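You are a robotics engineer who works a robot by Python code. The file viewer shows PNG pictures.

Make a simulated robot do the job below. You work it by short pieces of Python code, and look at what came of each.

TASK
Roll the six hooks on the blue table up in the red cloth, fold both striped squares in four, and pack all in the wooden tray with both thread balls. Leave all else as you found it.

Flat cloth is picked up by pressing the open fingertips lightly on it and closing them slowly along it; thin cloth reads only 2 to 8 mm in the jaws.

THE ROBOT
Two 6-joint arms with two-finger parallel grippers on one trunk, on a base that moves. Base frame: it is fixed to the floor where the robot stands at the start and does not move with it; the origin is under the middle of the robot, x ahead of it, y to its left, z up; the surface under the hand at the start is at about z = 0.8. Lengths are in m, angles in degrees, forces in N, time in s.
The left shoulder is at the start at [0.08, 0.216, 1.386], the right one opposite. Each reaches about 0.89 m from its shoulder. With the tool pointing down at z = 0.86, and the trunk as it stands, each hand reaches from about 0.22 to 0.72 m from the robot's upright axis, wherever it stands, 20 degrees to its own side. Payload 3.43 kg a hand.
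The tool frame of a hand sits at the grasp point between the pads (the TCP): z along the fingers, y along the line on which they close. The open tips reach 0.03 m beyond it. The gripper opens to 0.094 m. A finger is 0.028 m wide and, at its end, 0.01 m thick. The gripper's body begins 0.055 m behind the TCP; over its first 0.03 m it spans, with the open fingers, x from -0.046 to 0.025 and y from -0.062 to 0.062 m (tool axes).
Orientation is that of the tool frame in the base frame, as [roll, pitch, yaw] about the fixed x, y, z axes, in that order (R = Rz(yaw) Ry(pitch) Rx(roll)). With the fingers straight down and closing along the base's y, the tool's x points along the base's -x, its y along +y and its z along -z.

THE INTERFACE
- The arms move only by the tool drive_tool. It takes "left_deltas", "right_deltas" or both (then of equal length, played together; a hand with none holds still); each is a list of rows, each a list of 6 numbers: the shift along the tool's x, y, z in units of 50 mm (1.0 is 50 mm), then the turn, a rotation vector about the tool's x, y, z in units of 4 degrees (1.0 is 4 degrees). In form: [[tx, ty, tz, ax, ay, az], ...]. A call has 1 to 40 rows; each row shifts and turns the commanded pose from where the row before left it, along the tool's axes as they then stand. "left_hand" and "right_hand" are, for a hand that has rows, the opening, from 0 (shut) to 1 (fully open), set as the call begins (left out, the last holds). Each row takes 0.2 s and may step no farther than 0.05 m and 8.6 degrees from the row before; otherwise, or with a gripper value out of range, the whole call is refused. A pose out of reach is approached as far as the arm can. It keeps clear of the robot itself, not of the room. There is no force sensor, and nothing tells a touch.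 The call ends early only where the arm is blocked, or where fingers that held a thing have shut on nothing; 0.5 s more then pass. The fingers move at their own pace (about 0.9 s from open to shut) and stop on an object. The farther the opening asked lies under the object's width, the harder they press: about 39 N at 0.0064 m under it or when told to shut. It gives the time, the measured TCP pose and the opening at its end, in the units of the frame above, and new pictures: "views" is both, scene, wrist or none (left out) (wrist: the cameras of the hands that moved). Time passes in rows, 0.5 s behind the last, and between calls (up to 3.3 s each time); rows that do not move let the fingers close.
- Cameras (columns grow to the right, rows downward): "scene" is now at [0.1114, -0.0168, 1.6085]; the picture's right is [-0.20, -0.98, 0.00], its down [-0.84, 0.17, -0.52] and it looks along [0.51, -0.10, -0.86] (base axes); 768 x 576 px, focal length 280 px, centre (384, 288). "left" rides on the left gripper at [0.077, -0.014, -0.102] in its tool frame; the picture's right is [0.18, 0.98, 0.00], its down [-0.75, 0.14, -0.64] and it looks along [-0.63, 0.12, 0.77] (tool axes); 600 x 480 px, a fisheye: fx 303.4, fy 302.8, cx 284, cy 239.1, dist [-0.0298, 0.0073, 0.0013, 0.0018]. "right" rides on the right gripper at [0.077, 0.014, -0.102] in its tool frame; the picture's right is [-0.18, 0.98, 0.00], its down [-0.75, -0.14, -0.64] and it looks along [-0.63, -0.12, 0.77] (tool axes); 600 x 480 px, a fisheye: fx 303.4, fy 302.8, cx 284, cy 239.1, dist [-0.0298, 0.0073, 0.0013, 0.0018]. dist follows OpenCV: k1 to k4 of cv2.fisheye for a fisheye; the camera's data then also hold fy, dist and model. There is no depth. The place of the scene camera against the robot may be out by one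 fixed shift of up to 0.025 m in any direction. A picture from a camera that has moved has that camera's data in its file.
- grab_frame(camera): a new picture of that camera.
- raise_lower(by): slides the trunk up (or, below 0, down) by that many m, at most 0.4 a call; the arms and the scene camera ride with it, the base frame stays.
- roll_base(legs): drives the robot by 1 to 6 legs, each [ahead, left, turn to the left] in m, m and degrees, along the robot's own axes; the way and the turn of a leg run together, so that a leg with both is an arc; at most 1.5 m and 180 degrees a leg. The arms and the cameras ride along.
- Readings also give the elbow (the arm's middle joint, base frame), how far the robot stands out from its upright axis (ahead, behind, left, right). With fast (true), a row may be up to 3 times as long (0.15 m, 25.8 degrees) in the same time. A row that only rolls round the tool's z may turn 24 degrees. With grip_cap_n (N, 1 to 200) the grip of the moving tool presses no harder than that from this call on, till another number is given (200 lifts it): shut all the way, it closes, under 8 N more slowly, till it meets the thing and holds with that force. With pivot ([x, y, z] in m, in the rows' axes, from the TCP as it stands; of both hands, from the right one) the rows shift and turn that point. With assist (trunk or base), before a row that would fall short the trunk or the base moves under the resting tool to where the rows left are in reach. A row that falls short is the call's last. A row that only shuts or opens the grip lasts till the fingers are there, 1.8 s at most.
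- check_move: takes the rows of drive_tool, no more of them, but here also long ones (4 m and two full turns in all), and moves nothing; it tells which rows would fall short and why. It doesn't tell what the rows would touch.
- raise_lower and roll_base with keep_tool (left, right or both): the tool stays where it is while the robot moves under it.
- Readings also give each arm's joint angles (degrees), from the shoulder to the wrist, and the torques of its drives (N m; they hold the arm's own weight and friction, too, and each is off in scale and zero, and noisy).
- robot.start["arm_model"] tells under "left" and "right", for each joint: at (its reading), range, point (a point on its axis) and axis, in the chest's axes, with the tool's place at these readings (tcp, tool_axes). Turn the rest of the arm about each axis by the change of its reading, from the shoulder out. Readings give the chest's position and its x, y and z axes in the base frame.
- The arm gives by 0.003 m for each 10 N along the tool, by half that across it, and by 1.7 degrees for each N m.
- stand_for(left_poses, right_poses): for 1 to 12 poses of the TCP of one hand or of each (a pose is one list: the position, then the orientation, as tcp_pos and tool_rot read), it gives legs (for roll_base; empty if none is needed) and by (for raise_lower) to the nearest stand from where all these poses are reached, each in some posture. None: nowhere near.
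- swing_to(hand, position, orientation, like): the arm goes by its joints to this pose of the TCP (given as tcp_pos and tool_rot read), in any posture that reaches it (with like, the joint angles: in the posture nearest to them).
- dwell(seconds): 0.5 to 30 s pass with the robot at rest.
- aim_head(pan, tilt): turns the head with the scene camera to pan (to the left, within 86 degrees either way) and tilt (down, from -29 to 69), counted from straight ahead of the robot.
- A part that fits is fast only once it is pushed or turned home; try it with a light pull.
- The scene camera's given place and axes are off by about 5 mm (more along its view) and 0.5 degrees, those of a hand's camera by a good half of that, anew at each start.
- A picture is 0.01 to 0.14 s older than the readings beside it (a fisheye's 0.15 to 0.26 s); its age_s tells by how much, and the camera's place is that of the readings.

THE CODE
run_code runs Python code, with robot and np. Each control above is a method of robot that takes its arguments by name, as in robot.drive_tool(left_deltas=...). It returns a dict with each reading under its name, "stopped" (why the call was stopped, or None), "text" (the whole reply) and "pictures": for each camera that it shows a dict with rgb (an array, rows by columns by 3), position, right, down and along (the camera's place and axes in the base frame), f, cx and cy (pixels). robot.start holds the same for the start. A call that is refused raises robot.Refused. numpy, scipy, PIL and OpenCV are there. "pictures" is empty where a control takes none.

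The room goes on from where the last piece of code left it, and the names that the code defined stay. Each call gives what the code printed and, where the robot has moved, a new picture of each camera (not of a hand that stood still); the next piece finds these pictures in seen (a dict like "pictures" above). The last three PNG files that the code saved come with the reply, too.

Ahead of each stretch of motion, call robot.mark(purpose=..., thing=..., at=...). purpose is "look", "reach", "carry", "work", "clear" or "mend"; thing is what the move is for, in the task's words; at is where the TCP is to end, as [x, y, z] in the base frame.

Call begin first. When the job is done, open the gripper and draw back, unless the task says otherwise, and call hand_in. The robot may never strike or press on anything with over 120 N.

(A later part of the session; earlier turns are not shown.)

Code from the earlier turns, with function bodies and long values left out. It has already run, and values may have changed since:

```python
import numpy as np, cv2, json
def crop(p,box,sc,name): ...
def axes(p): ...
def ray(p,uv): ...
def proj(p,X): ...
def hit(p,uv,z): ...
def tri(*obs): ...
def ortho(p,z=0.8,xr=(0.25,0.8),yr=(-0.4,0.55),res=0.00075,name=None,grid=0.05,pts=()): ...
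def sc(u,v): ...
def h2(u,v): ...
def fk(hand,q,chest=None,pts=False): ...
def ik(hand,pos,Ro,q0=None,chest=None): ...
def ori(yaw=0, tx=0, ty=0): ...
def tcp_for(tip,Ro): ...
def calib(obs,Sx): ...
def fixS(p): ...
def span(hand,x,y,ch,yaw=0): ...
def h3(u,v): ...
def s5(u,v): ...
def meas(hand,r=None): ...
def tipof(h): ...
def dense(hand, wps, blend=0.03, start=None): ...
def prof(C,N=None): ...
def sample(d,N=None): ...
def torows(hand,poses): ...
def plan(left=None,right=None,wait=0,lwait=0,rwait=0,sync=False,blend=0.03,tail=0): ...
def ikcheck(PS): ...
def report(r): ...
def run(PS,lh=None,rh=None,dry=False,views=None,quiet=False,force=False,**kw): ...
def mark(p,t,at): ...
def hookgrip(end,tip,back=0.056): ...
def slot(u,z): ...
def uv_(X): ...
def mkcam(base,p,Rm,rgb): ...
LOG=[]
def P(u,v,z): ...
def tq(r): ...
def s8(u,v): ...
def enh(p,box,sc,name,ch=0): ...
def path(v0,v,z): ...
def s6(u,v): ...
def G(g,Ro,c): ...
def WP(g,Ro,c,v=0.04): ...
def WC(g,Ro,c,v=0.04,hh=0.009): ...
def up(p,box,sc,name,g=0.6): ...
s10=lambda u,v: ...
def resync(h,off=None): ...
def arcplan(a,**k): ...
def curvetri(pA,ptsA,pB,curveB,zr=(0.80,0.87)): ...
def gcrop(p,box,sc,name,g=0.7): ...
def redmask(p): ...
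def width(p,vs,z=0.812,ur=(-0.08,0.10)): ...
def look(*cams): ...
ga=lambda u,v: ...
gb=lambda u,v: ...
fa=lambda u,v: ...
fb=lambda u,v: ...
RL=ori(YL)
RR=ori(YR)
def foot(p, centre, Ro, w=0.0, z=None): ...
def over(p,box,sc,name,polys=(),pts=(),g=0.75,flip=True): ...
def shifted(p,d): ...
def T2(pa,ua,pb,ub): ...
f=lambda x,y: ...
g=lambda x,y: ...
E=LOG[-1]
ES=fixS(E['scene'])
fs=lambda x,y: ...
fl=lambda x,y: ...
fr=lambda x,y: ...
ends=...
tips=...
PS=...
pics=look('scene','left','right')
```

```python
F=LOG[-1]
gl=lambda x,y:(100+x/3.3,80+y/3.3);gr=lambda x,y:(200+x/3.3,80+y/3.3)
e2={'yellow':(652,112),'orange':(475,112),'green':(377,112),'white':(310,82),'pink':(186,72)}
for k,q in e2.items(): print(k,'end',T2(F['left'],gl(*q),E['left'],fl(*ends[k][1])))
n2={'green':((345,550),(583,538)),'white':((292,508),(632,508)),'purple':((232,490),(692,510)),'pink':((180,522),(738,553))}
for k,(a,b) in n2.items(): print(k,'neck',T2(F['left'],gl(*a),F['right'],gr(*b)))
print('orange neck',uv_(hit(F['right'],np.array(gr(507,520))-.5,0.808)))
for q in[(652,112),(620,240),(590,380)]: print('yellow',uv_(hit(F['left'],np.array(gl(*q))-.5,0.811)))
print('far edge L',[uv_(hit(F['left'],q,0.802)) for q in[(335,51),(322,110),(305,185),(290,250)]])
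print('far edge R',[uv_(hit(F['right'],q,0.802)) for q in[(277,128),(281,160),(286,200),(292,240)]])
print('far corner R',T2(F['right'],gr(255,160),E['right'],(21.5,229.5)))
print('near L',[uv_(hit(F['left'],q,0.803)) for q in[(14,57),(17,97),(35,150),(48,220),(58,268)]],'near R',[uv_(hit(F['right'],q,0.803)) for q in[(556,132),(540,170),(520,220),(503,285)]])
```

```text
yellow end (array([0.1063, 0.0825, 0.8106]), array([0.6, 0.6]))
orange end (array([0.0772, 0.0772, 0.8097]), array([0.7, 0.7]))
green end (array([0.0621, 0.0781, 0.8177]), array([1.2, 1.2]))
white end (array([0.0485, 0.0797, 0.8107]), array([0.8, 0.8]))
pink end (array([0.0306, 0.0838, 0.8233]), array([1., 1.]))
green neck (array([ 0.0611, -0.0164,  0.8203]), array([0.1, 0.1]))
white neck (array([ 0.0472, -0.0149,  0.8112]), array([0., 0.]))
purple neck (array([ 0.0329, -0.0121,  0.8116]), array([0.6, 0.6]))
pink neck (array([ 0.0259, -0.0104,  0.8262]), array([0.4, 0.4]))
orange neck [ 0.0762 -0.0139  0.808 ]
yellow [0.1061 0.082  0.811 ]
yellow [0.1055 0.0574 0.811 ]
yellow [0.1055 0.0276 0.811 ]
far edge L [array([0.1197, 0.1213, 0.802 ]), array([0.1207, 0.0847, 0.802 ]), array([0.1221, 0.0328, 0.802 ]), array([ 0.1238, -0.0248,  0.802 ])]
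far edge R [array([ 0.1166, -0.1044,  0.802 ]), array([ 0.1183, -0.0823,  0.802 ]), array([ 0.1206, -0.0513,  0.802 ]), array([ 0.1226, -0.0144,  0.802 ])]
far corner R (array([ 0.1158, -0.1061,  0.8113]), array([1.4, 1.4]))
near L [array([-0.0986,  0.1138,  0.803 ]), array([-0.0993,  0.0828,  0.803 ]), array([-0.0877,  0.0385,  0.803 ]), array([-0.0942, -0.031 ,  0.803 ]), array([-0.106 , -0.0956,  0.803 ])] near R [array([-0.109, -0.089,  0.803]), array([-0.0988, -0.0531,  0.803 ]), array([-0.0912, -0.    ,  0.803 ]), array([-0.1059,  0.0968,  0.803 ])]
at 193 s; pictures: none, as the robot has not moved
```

```python
mark('reach','yellow hook',P(0.1062,0.036,0.8075))
run(plan(left=[(P(0.1065,0.037,0.822),RL,0.02),(P(0.1065,0.036,0.807),RL,0.01)],blend=0.006),quiet=True)
r=run(plan(left=[],wait=1),lh=0,grip_cap_n=25)
mark('carry','yellow hook',P(0.0455,0.034,0.83))
r=run(plan(left=[(P(0.1055,0.036,0.842),RL,0.02),(P(0.055,0.034,0.844),RL,0.02),(P(0.0455,0.034,0.8325),RL,0.008)],blend=0.012))
pics=look('left','right')
over(pics['left'],(180,80,400,260),4.4,'l.png',flip=False)
over(pics['right'],(300,140,480,300),5,'r.png',flip=False)
```

```text
1 rows
left tip [0.5205 0.1739 0.8069] err mm [ 0.2  1.  -0.1] deg 0.2 w 0.0118 q [-24.4, 13.4, 0.0, 62.2, -0.2, -75.6, -68.5]
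right tip [0.5234 0.0503 0.8469] err mm [ 0.1 -0.4 -1.1] deg 0.3 w 0.0179 q [-19.3, 9.2, 0.0, 75.3, 0.4, -84.4, -67.9]
t 195.4 stopped None chest [0.0595, 0.1301, 1.5011]
7 rows
left tip [0.4596 0.1748 0.8329] err mm [0.3 0.7 0.4] deg 0.2 w 0.0118 q [-28.2, 2.3, 0.0, 81.2, -0.2, -83.5, -64.6]
right tip [0.5233 0.0502 0.8469] err mm [ 0.  -0.5 -1.1] deg 0.3 w 0.0179 q [-19.3, 9.2, 0.0, 75.3, 0.4, -84.4, -67.9]
t 197.3 stopped None chest [0.0594, 0.1301, 1.5011]
at 197 s; pictures: scene, left, l.png, r.png
```

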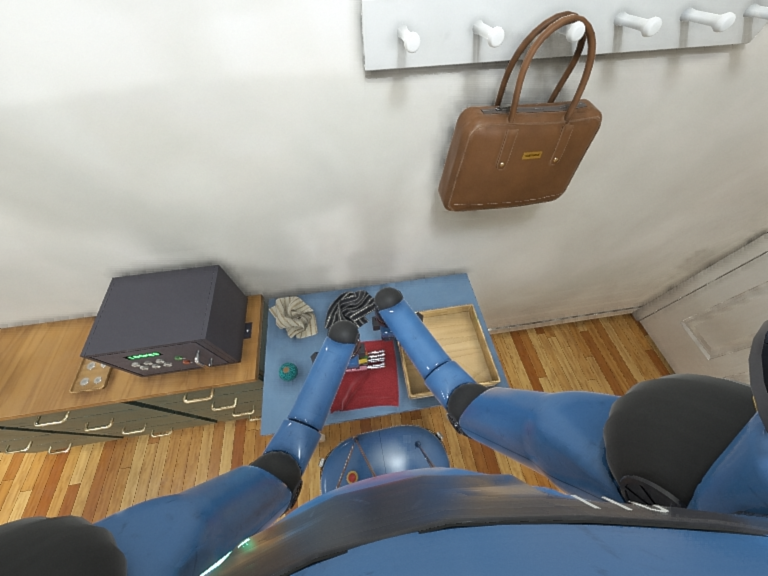

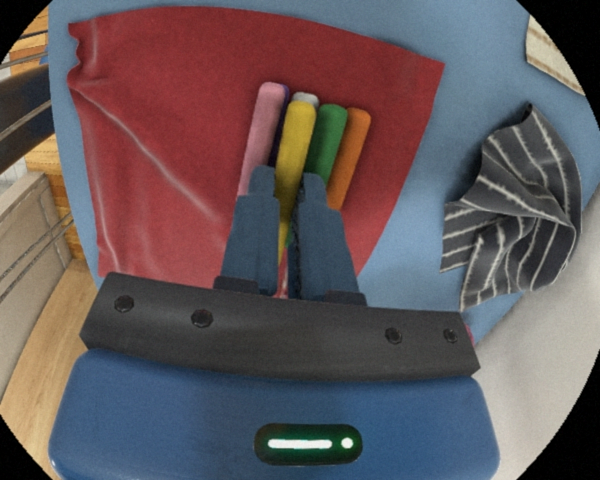

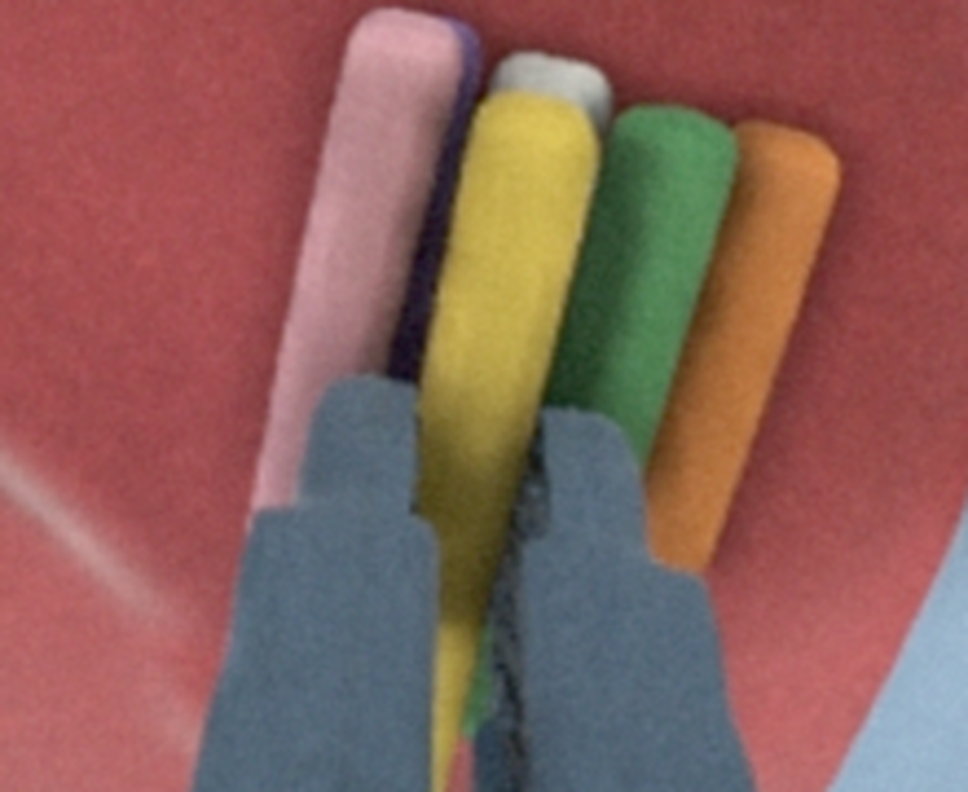

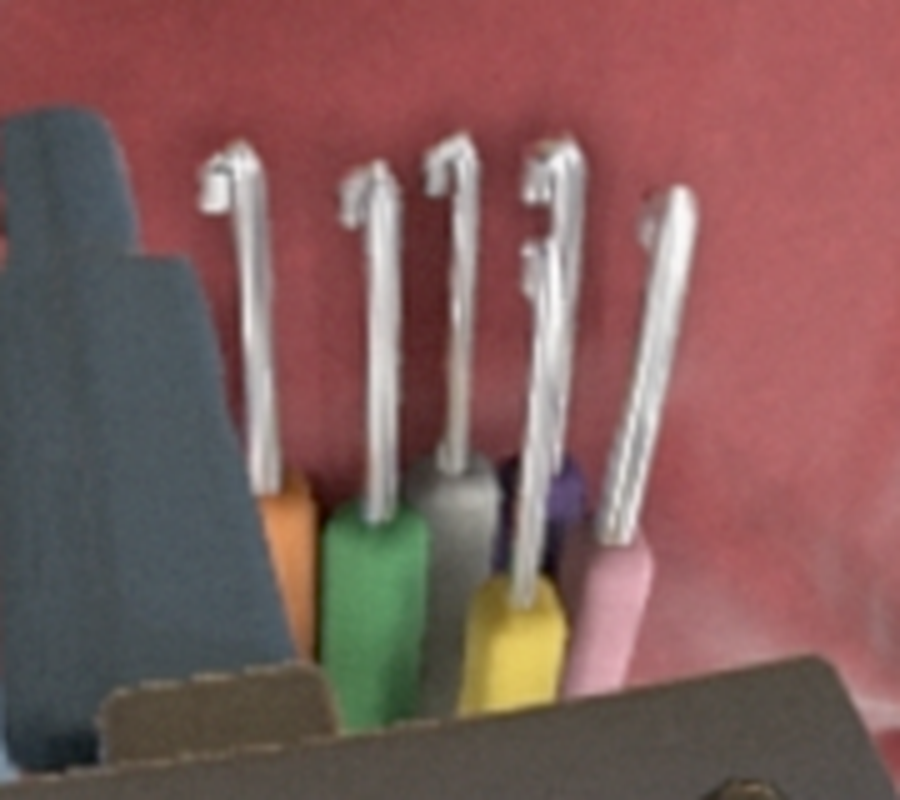

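```python
mark('carry','yellow hook',P(0.0465,0.034,0.8295))
run(plan(left=[(P(0.0465,0.034,0.8293),RL,0.004)]),quiet=True)
run(plan(left=[(P(0.0465,0.034,0.838),RL,0.006)],wait=2),lh=0.018,quiet=True)
mark('work','hooks',P(0.052,0.036,0.836))
r=run(plan(left=[(P(0.051,0.036,0.836),RL,0.003)]),lh=0.078)
pics=look('left','right')
over(pics['left'],(160,60,420,270),3.8,'l.png',foot(pics['left'],P(0.051,0.036,0.808),RL,0.078),flip=False)
over(pics['right'],(300,140,480,300),5,'r.png',flip=False)
```

```text
3 rows
left tip [0.4653 0.1761 0.8362] err mm [0.5 0.3 0.2] deg 0.2 w 0.0778 q [-27.6, 3.0, 0.0, 81.1, -0.2, -84.1, -65.4]
right tip [0.5233 0.0502 0.8469] err mm [ 0.  -0.5 -1.1] deg 0.3 w 0.0179 q [-19.3, 9.2, 0.0, 75.3, 0.4, -84.4, -67.9]
t 200.8 stopped None chest [0.0594, 0.13, 1.5011]
at 201 s; pictures: scene, left, l.png, r.png
```

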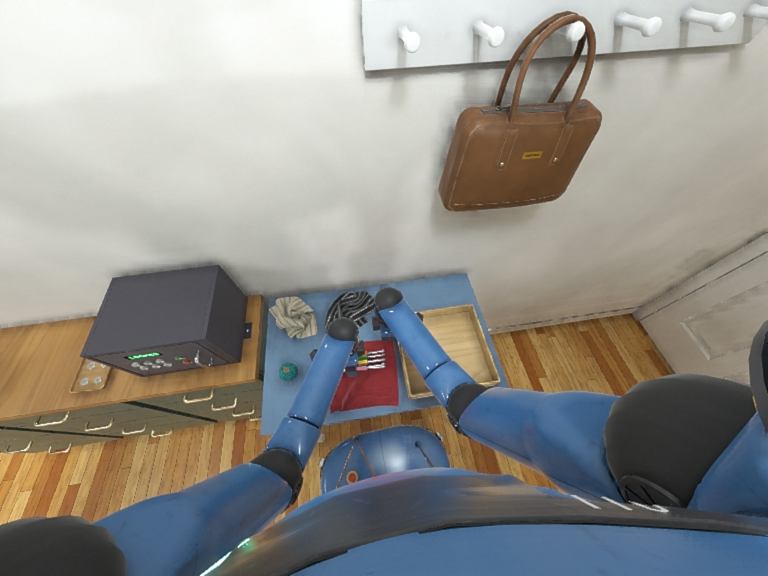

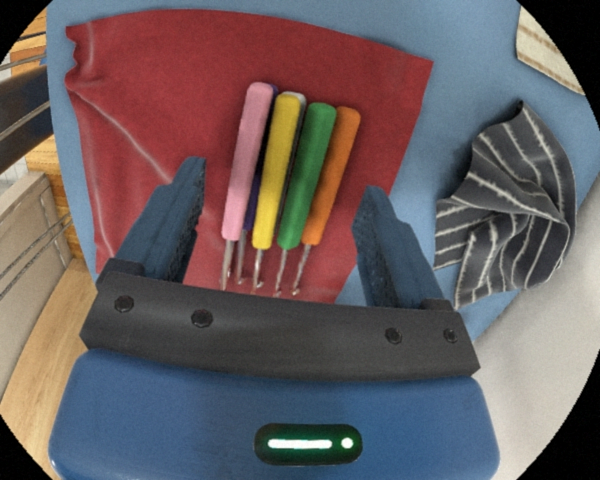

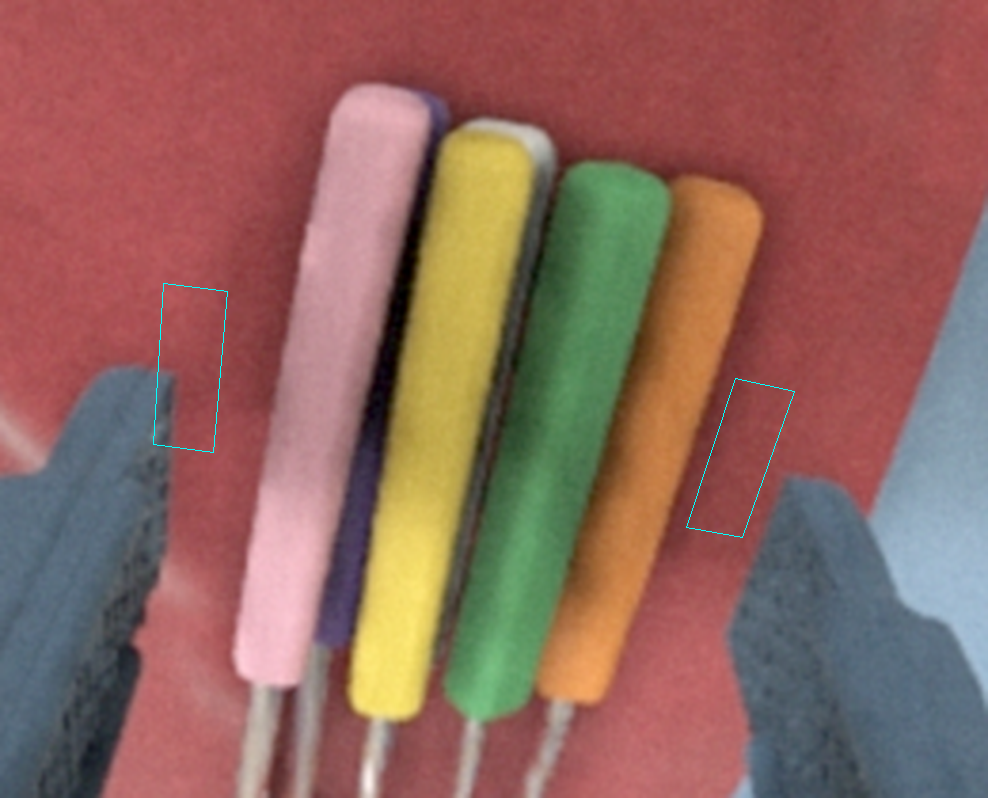

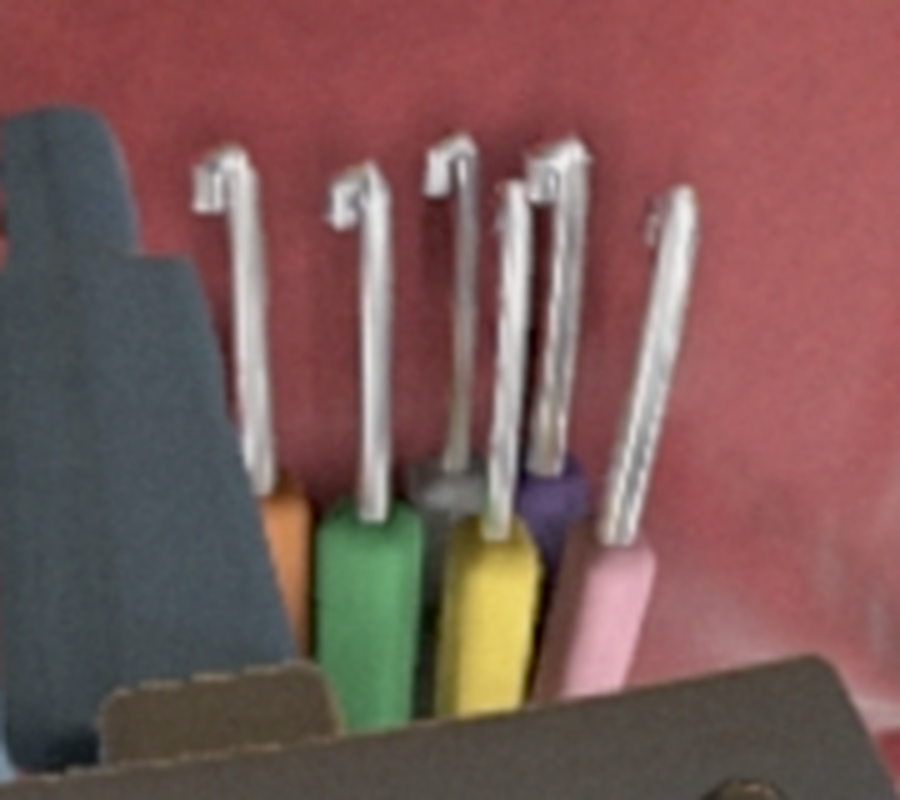

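```python
mark('work','hooks',P(0.046,0.034,0.8035))
run(plan(left=[(P(0.0525,0.035,0.820),RL,0.02),(P(0.0525,0.034,0.8032),RL,0.01)],blend=0.006),quiet=True)
r=run(plan(left=[(P(0.046,0.034,0.8032),RL,0.0015)],wait=2,tail=2),lh=0.040,grip_cap_n=3)
pics=look('left','right')
over(pics['left'],(160,60,420,270),3.8,'l.png',flip=False)
over(pics['right'],(300,140,480,300),5,'r.png',flip=False)
```

```text
10 rows
left tip [0.4599 0.1751 0.8037] err mm [0.3 1.  0.5] deg 0.3 w 0.0448 q [-28.1, 3.9, 0.0, 73.9, -0.1, -78.0, -64.9]
right tip [0.5233 0.0502 0.8469] err mm [ 0.  -0.5 -1.1] deg 0.3 w 0.0179 q [-19.3, 9.2, 0.0, 75.3, 0.4, -84.4, -67.9]
t 208.9 stopped None chest [0.0593, 0.13, 1.5011]
at 209 s; pictures: scene, left, l.png, r.png
```

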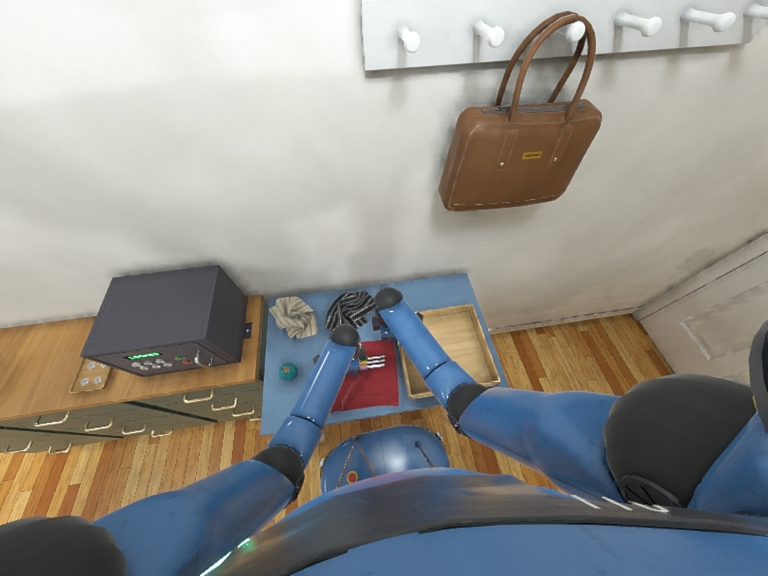

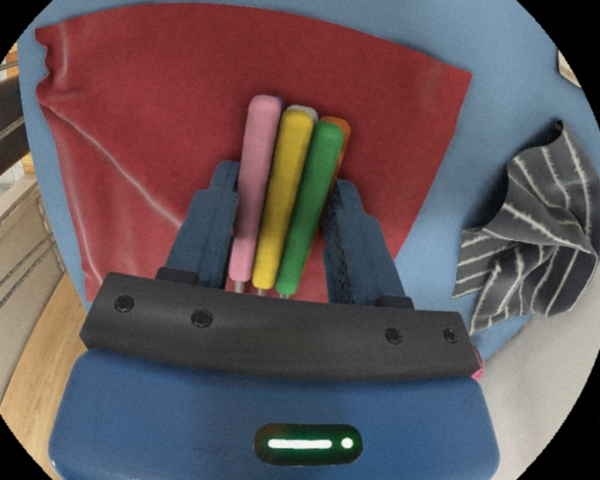

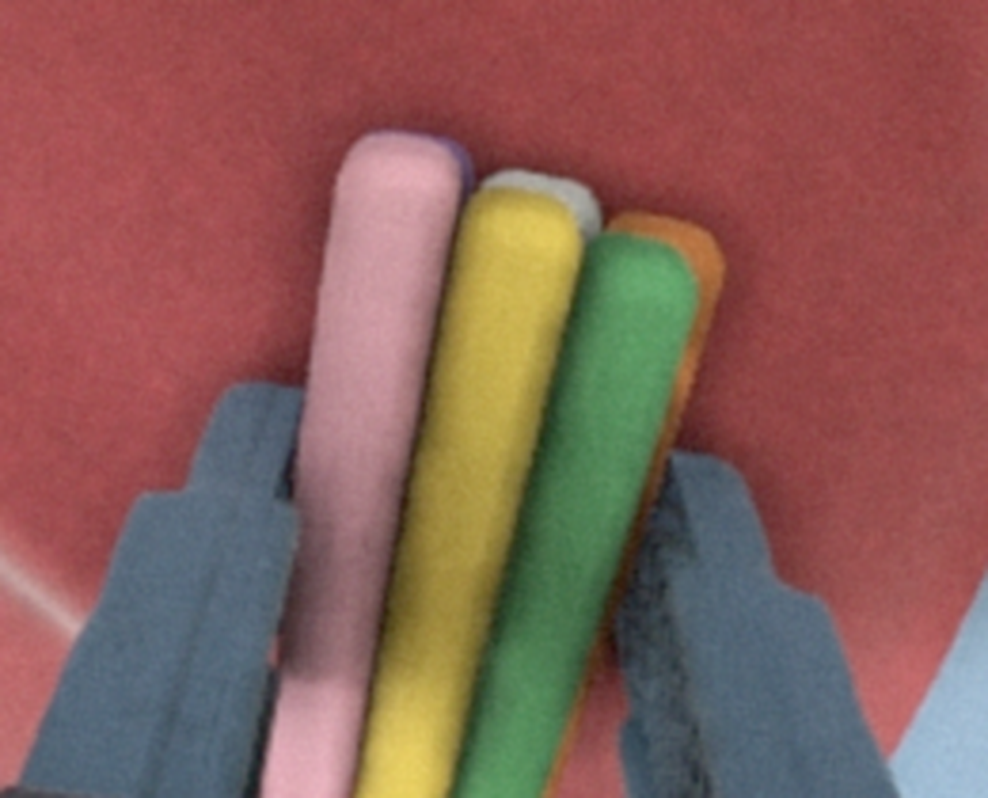

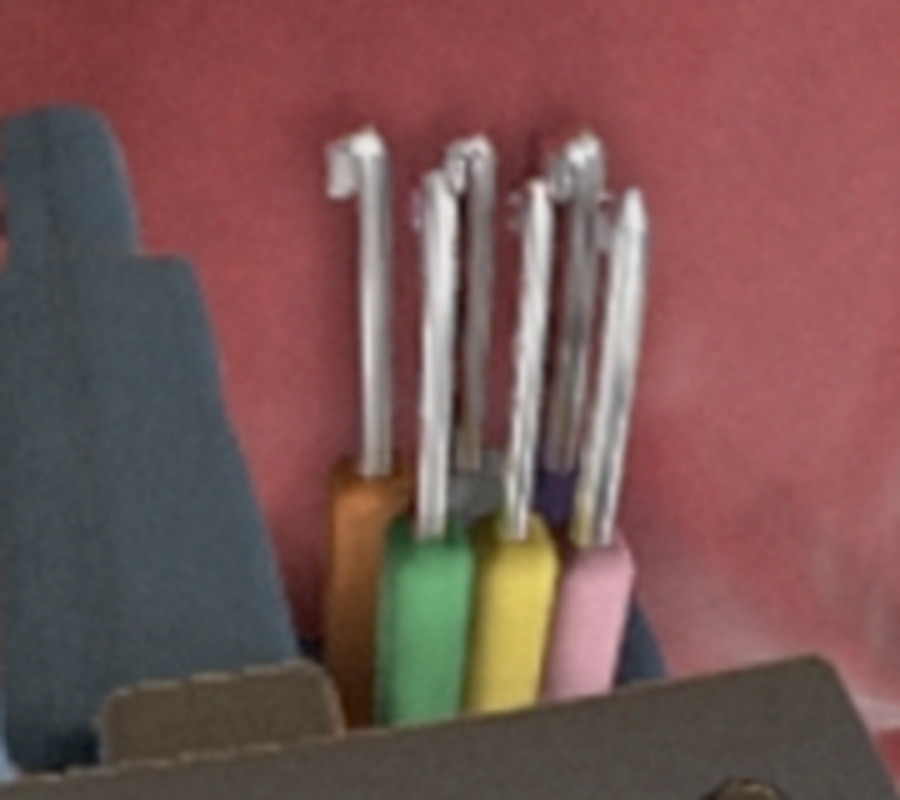

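```python
mark('carry','hooks',P(-0.002,0.034,0.8035))
r=run(plan(left=[(P(0.040,0.034,0.8052),RL,0.005),(P(0.004,0.034,0.8052),RL,0.009),(P(-0.002,0.034,0.8030),RL,0.005)],
           right=[(P(-0.02,-0.092,0.852),RR,0.03)],sync=True,blend=0.004))
pics=look('scene','left','right')
over(pics['left'],(60,0,540,330),2.1,'l.png',flip=False)
over(pics['right'],(120,60,520,330),2.5,'r.png',flip=False)
```

```text
8 rows
left tip [0.4122 0.1775 0.8037] err mm [0.4 0.8 0.7] deg 0.2 w 0.0448 q [-31.7, -3.1, 0.0, 81.8, -0.1, -78.9, -61.2]
right tip [0.3869 0.0512 0.8514] err mm [-0.3 -0.7 -0.6] deg 0.3 w 0.0179 q [-28.7, -11.1, 0.0, 98.4, 0.3, -87.2, -58.5]
t 211.0 stopped None chest [0.0594, 0.13, 1.5011]
at 211 s; pictures: scene, right, left, l.png, r.png
```

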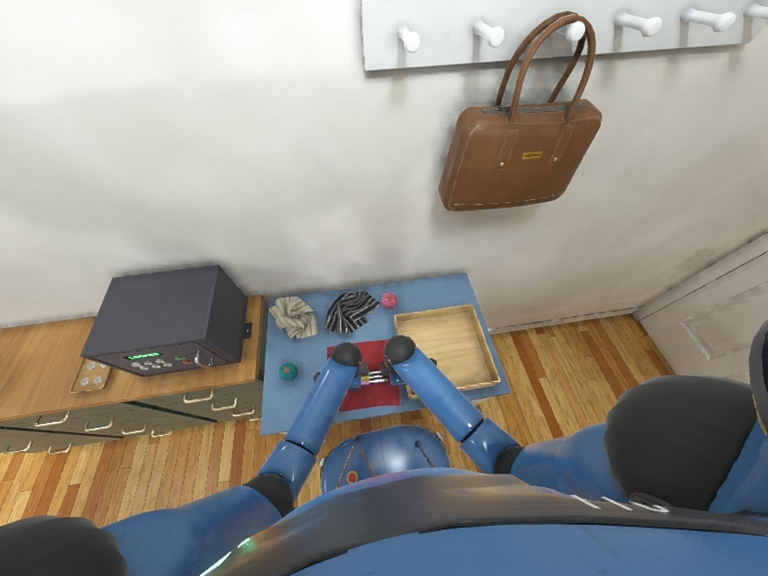

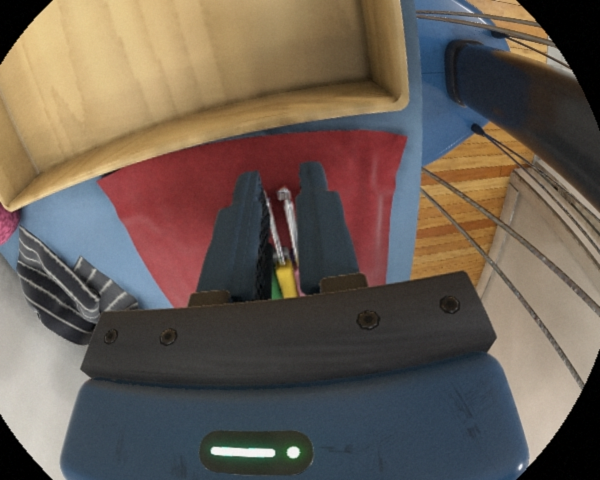

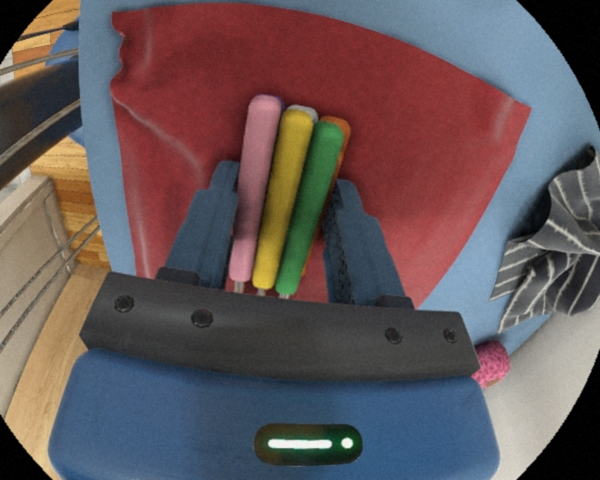

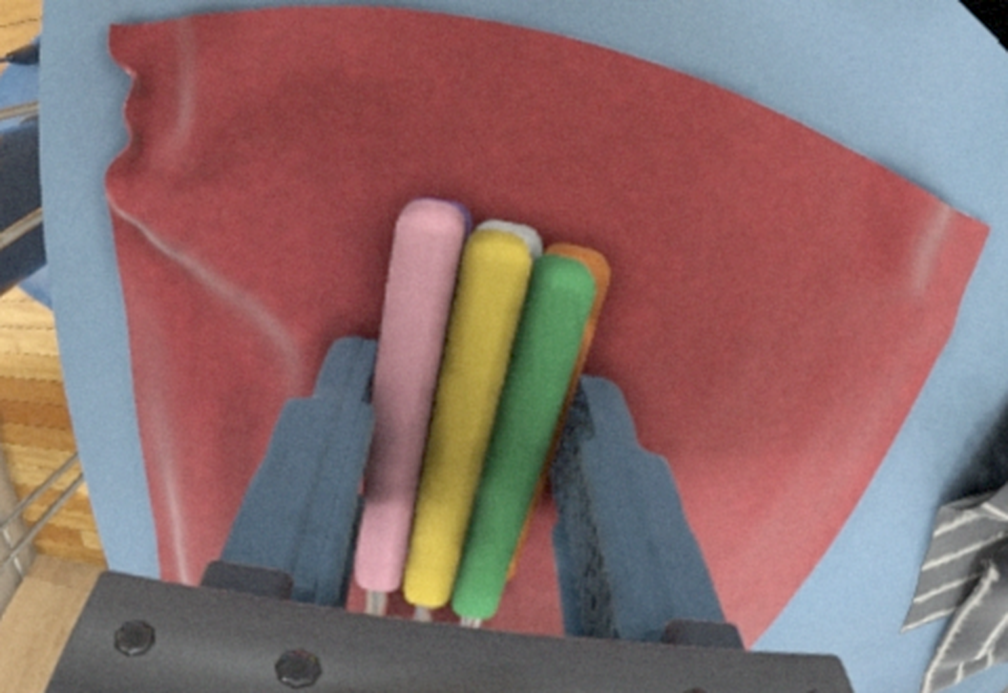

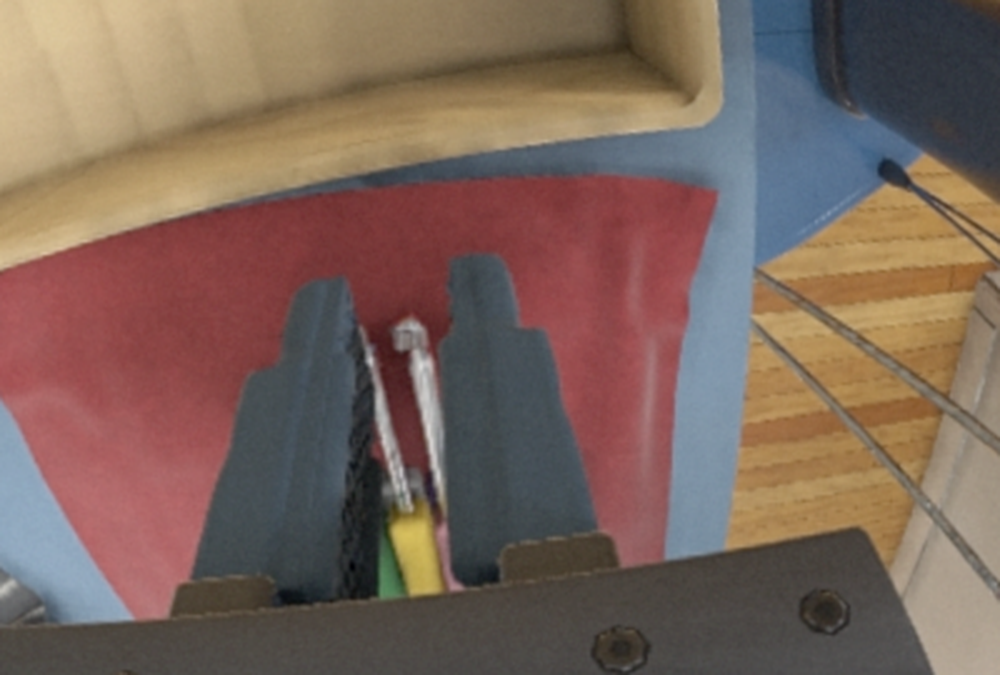

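```python
H1=LOG[-2];H2=LOG[-1]
print('Lcorner',T2(H1['left'],(35.5,29),H2['left'],(112,12.5)))
print('Lnotch',T2(H1['left'],(47,47),H2['left'],(123,35)))
print('Lridge',T2(H1['left'],(36.5,92),H2['left'],(110.5,88)))
print('Rcorner',T2(F['right'],(556.5,132),H2['right'],(406.5,136.5)))
for X,e in curvetri(H2['right'],[(402,156),(396,180),(394,195),(390,220),(387,260)],F['right'],[(556,132),(548,153),(538,174),(529,195),(521,215),(511,245),(503,275)],zr=(0.79,0.83)): print(uv_(X),round(e,1))
over(F['right'],(470,100,590,310),4,'r.png',flip=False)
over(H1['left'],(20,10,130,150),6,'l.png',flip=False)
over(H2['left'],(90,0,200,140),6,'s.png',flip=False)
```

```text
Lcorner (array([-0.0926,  0.1174,  0.8077]), array([1., 1.]))
Lnotch (array([-0.0887,  0.1062,  0.8026]), array([0.8, 0.8]))
Lridge (array([-0.0887,  0.0831,  0.813 ]), array([0.1, 0.1]))
Rcorner (array([-0.1001, -0.0941,  0.8097]), array([1.6, 1.6]))
[-0.0964 -0.0826  0.8115] 0.1
[-0.0929 -0.0639  0.81  ] 0.1
[-0.0928 -0.0493  0.8065] 0.1
[-0.0911 -0.0248  0.804 ] 0.1
[-0.091   0.0205  0.8025] 0.1
at 211 s; pictures: r.png, l.png, s.png
```

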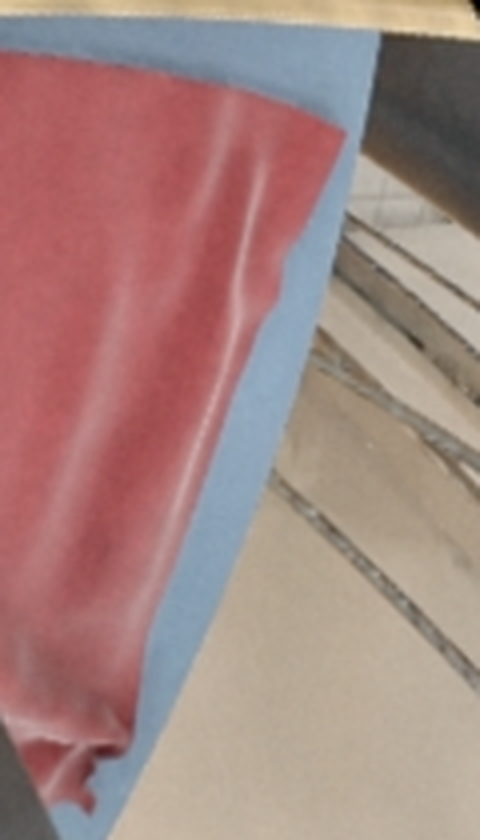

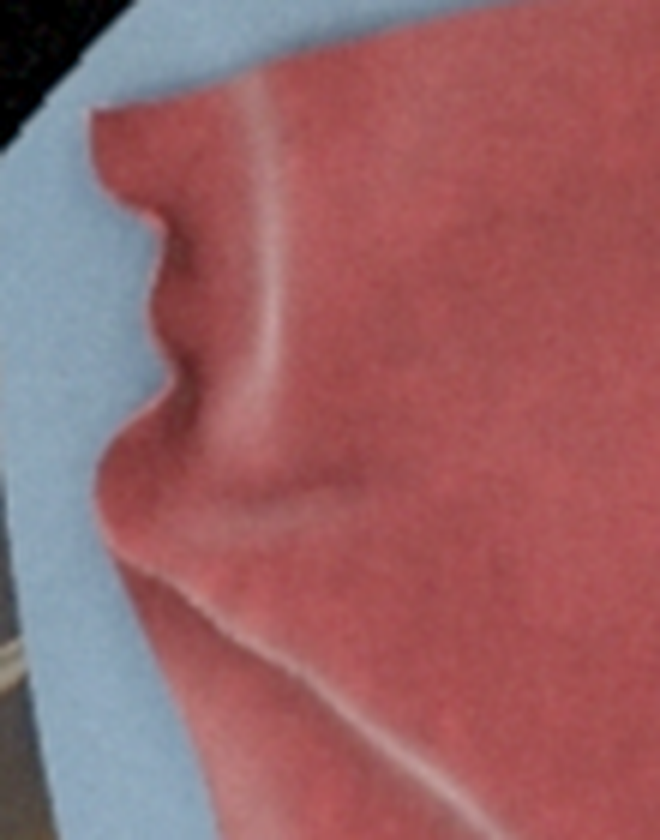

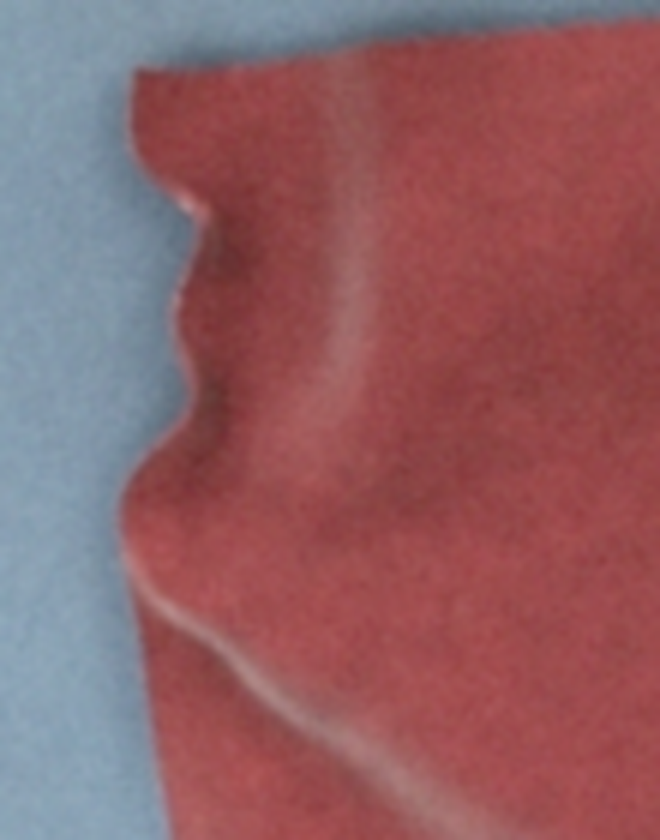

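```python
mark('clear','hooks',P(-0.002,0.034,0.84))
run(plan(left=[(P(-0.002,0.034,0.838),RL,0.018)],wait=2),lh=0.056,grip_cap_n=15,quiet=True)
mark('reach','red cloth',P(-0.088,0.101,0.8015))
r=run(plan(left=[(P(-0.03,0.06,0.848),RL,0.035),(P(-0.086,0.101,0.832),RL,0.035),(P(-0.088,0.101,0.812),RL,0.015)],
           right=[(P(-0.06,-0.090,0.846),RR,0.035),(P(-0.092,-0.087,0.832),RR,0.035),(P(-0.093,-0.087,0.814),RR,0.015)],sync=True,blend=0.02),lh=0.024,rh=0.024)
pics=look('left','right')
over(pics['left'],(190,90,520,320),3,'l.png',foot(pics['left'],P(-0.088,0.101,0.8015),RL,0.024),flip=False)
over(pics['right'],(80,90,410,320),3,'r.png',foot(pics['right'],P(-0.093,-0.087,0.8015),RR,0.024),flip=False)
```

```text
6 rows
left tip [0.3297 0.2489 0.8123] err mm [0.3 0.9 0.3] deg 0.2 w 0.0283 q [-26.8, -20.1, 0.0, 98.4, 0.1, -78.3, -66.1]
right tip [0.3152 0.0605 0.8132] err mm [ 0.7 -0.2 -0.8] deg 0.2 w 0.0238 q [-39.6, -18.0, 0.0, 97.0, 0.1, -78.9, -47.6]
t 214.4 stopped None chest [0.0594, 0.1301, 1.5011]
at 214 s; pictures: scene, right, left, l.png, r.png
```

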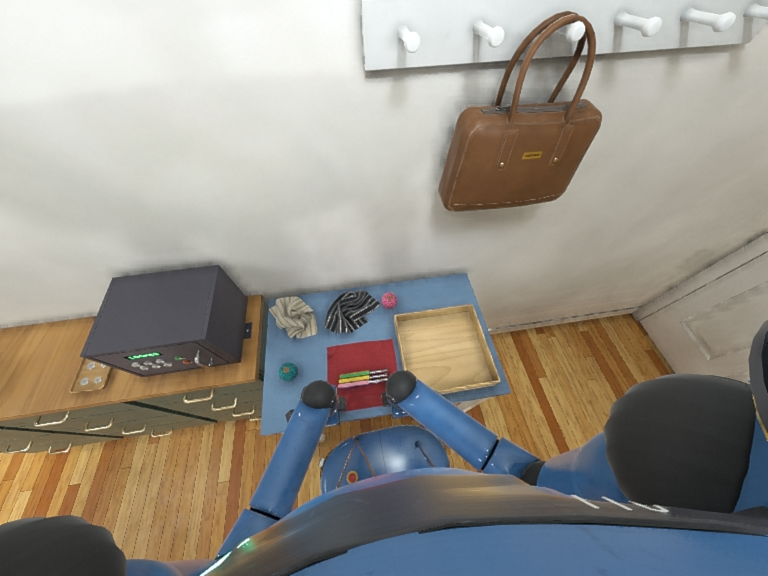

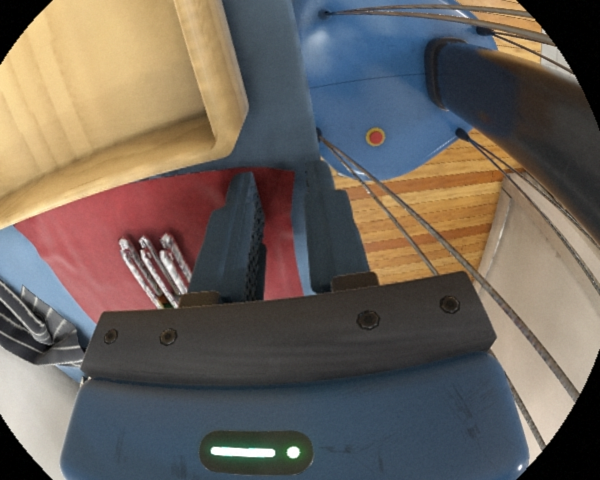

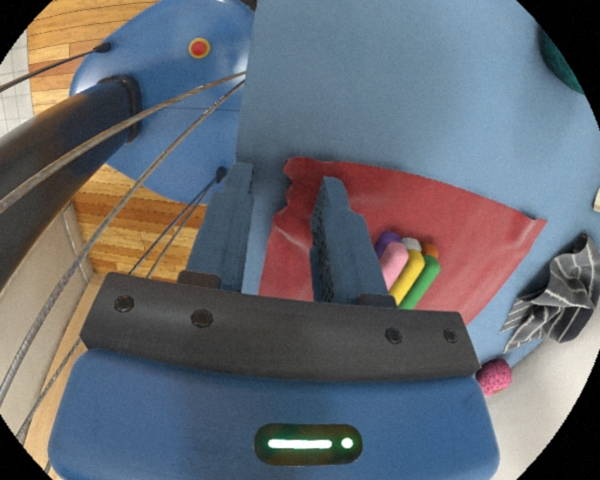

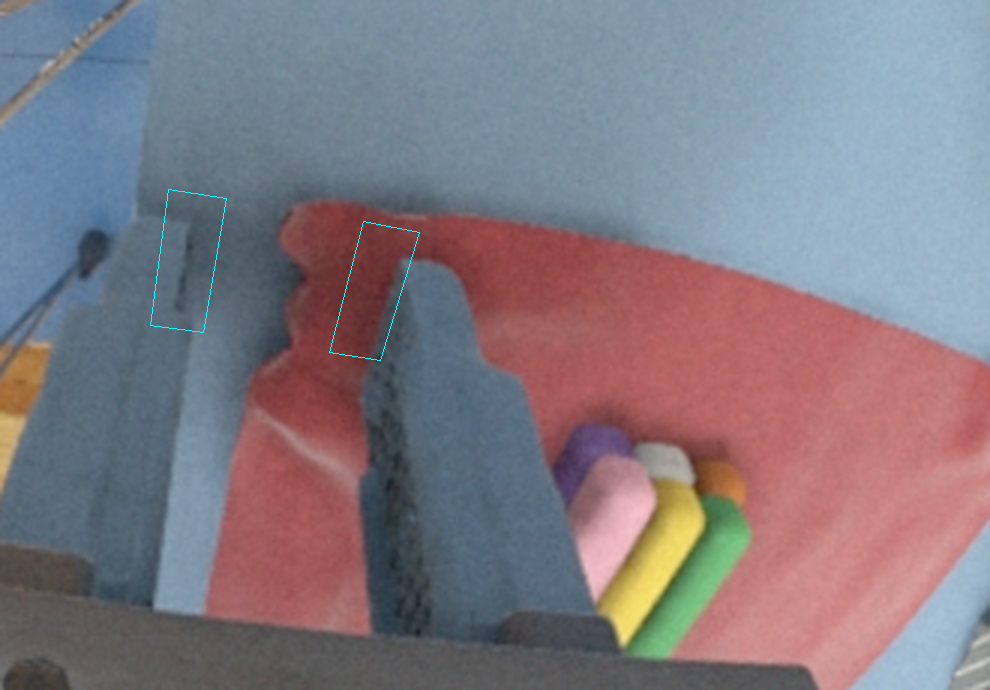

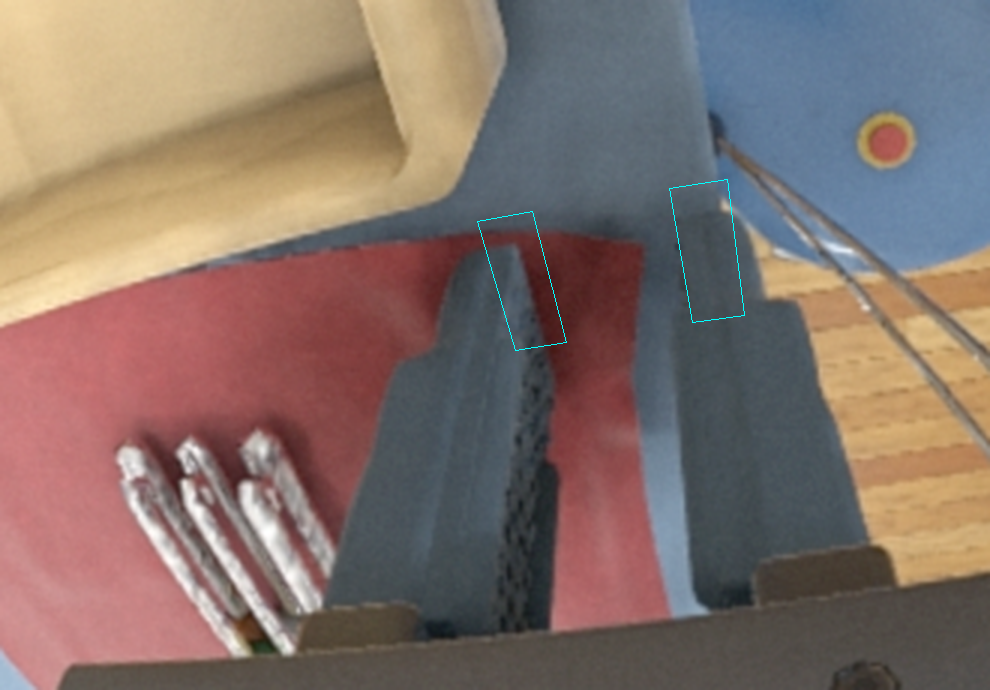

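```python
mark('reach','red cloth',P(-0.077,0.100,0.801))
run(plan(left=[(P(-0.085,0.100,0.8008),RL,0.007)],right=[(P(-0.093,-0.085,0.8022),RR,0.007)],sync=True),quiet=True)
r=run(plan(left=[(P(-0.0775,0.100,0.8008),RL,0.003)],right=[(P(-0.0855,-0.085,0.8022),RR,0.003)],wait=1,sync=True,tail=1),lh=0,rh=0,grip_cap_n=15)
pics=look('left','right')
over(pics['left'],(190,90,520,320),3,'l.png',flip=False)
over(pics['right'],(80,90,410,320),3,'r.png',flip=False)
```

```text
6 rows
left tip [0.34   0.2467 0.8015] err mm [0.1 0.3 0.7] deg 0.2 w 0.0017 q [-26.2, -18.1, 0.0, 94.9, 0.0, -76.6, -66.7]
right tip [0.3224 0.0618 0.8015] err mm [ 0.2 -0.5 -0.7] deg 0.3 w 0.002 q [-38.8, -16.5, 0.0, 93.6, 0.0, -77.0, -48.4]
t 218.3 stopped None chest [0.059, 0.1301, 1.5011]
at 218 s; pictures: scene, right, left, l.png, r.png
```

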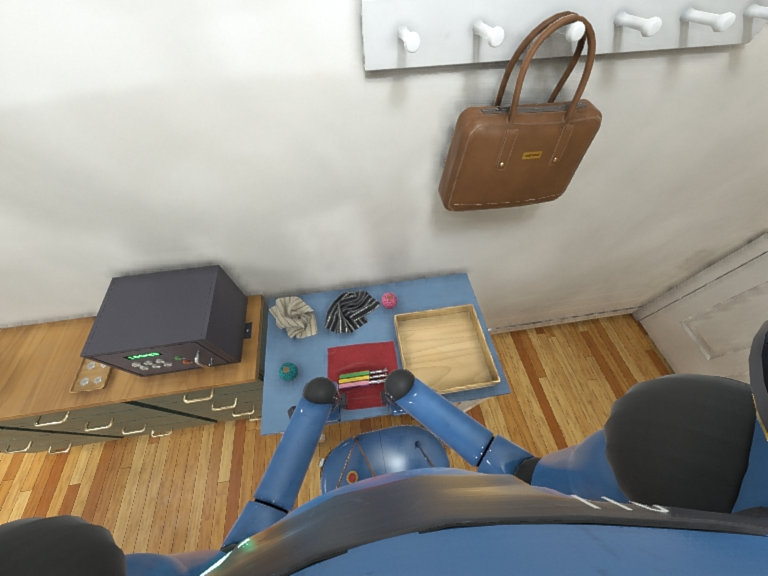

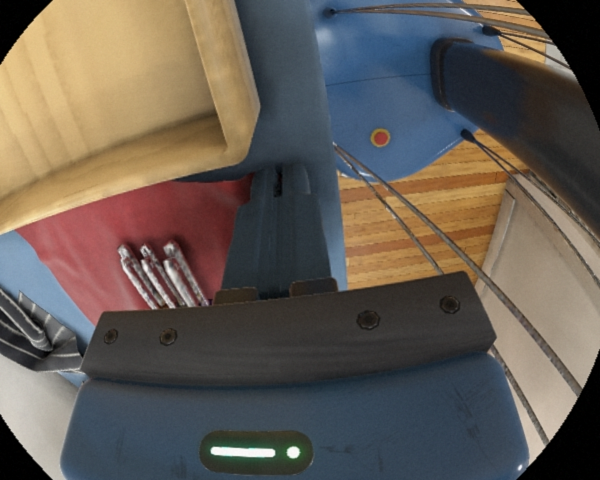

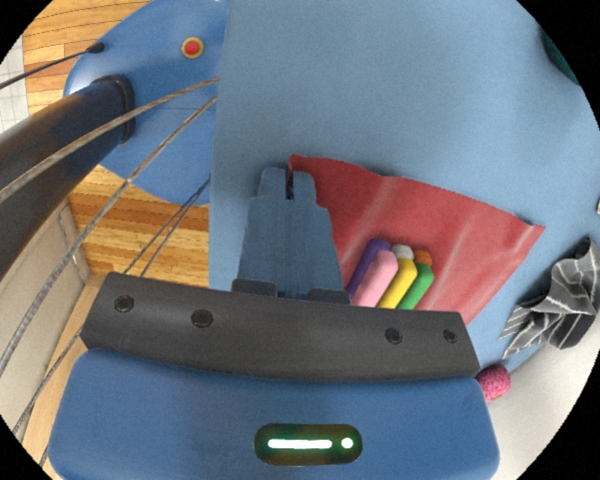

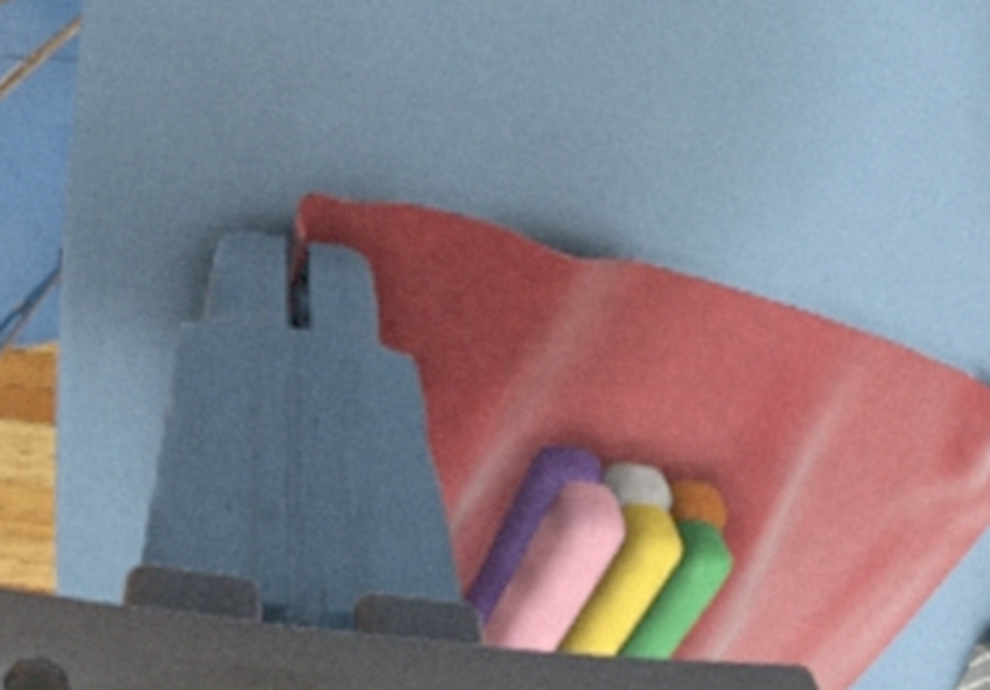

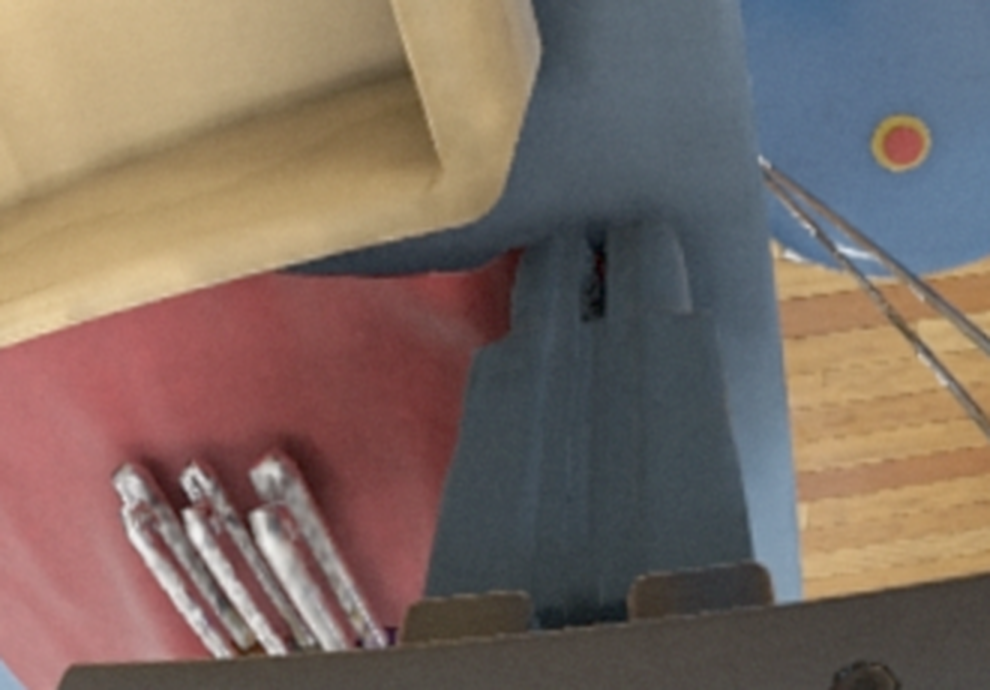

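```python
J1=LOG[-2];J2=LOG[-1]
for nm,p,qs in(('before',J1['left'],[(600,440),(665,460),(720,478)]),('after',J2['left'],[(568,462),(637,480),(697,497)])):
    print(nm,[uv_(hit(p,(190+x/3-.5,90+y/3-.5),0.8105)) for x,y in qs])
for nm,p,qs in(('before',J1['right'],[(260,440),(190,447),(130,457)]),('after',J2['right'],[(270,465),(193,472),(128,475)])):
    print(nm,[uv_(hit(p,(80+x/3-.5,90+y/3-.5),0.810)) for x,y in qs])
ortho(fixS(seen['scene']),0.81,(0.28,0.62),(-0.02,0.32),0.0004,'s.png');
```

```text
before [array([-0.0201,  0.0834,  0.8105]), array([-0.0033,  0.0812,  0.8105]), array([0.0126, 0.0789, 0.8105])]
after [array([-0.0204,  0.0834,  0.8105]), array([-0.0044,  0.0817,  0.8105]), array([0.0112, 0.0797, 0.8105])]
before [array([-0.0156, -0.0679,  0.81  ]), array([ 0.0017, -0.0692,  0.81  ]), array([ 0.0185, -0.0694,  0.81  ])]
after [array([-0.0155, -0.068 ,  0.81  ]), array([ 0.0023, -0.0692,  0.81  ]), array([ 0.0185, -0.0711,  0.81  ])]
at 218 s; pictures: s.png
```

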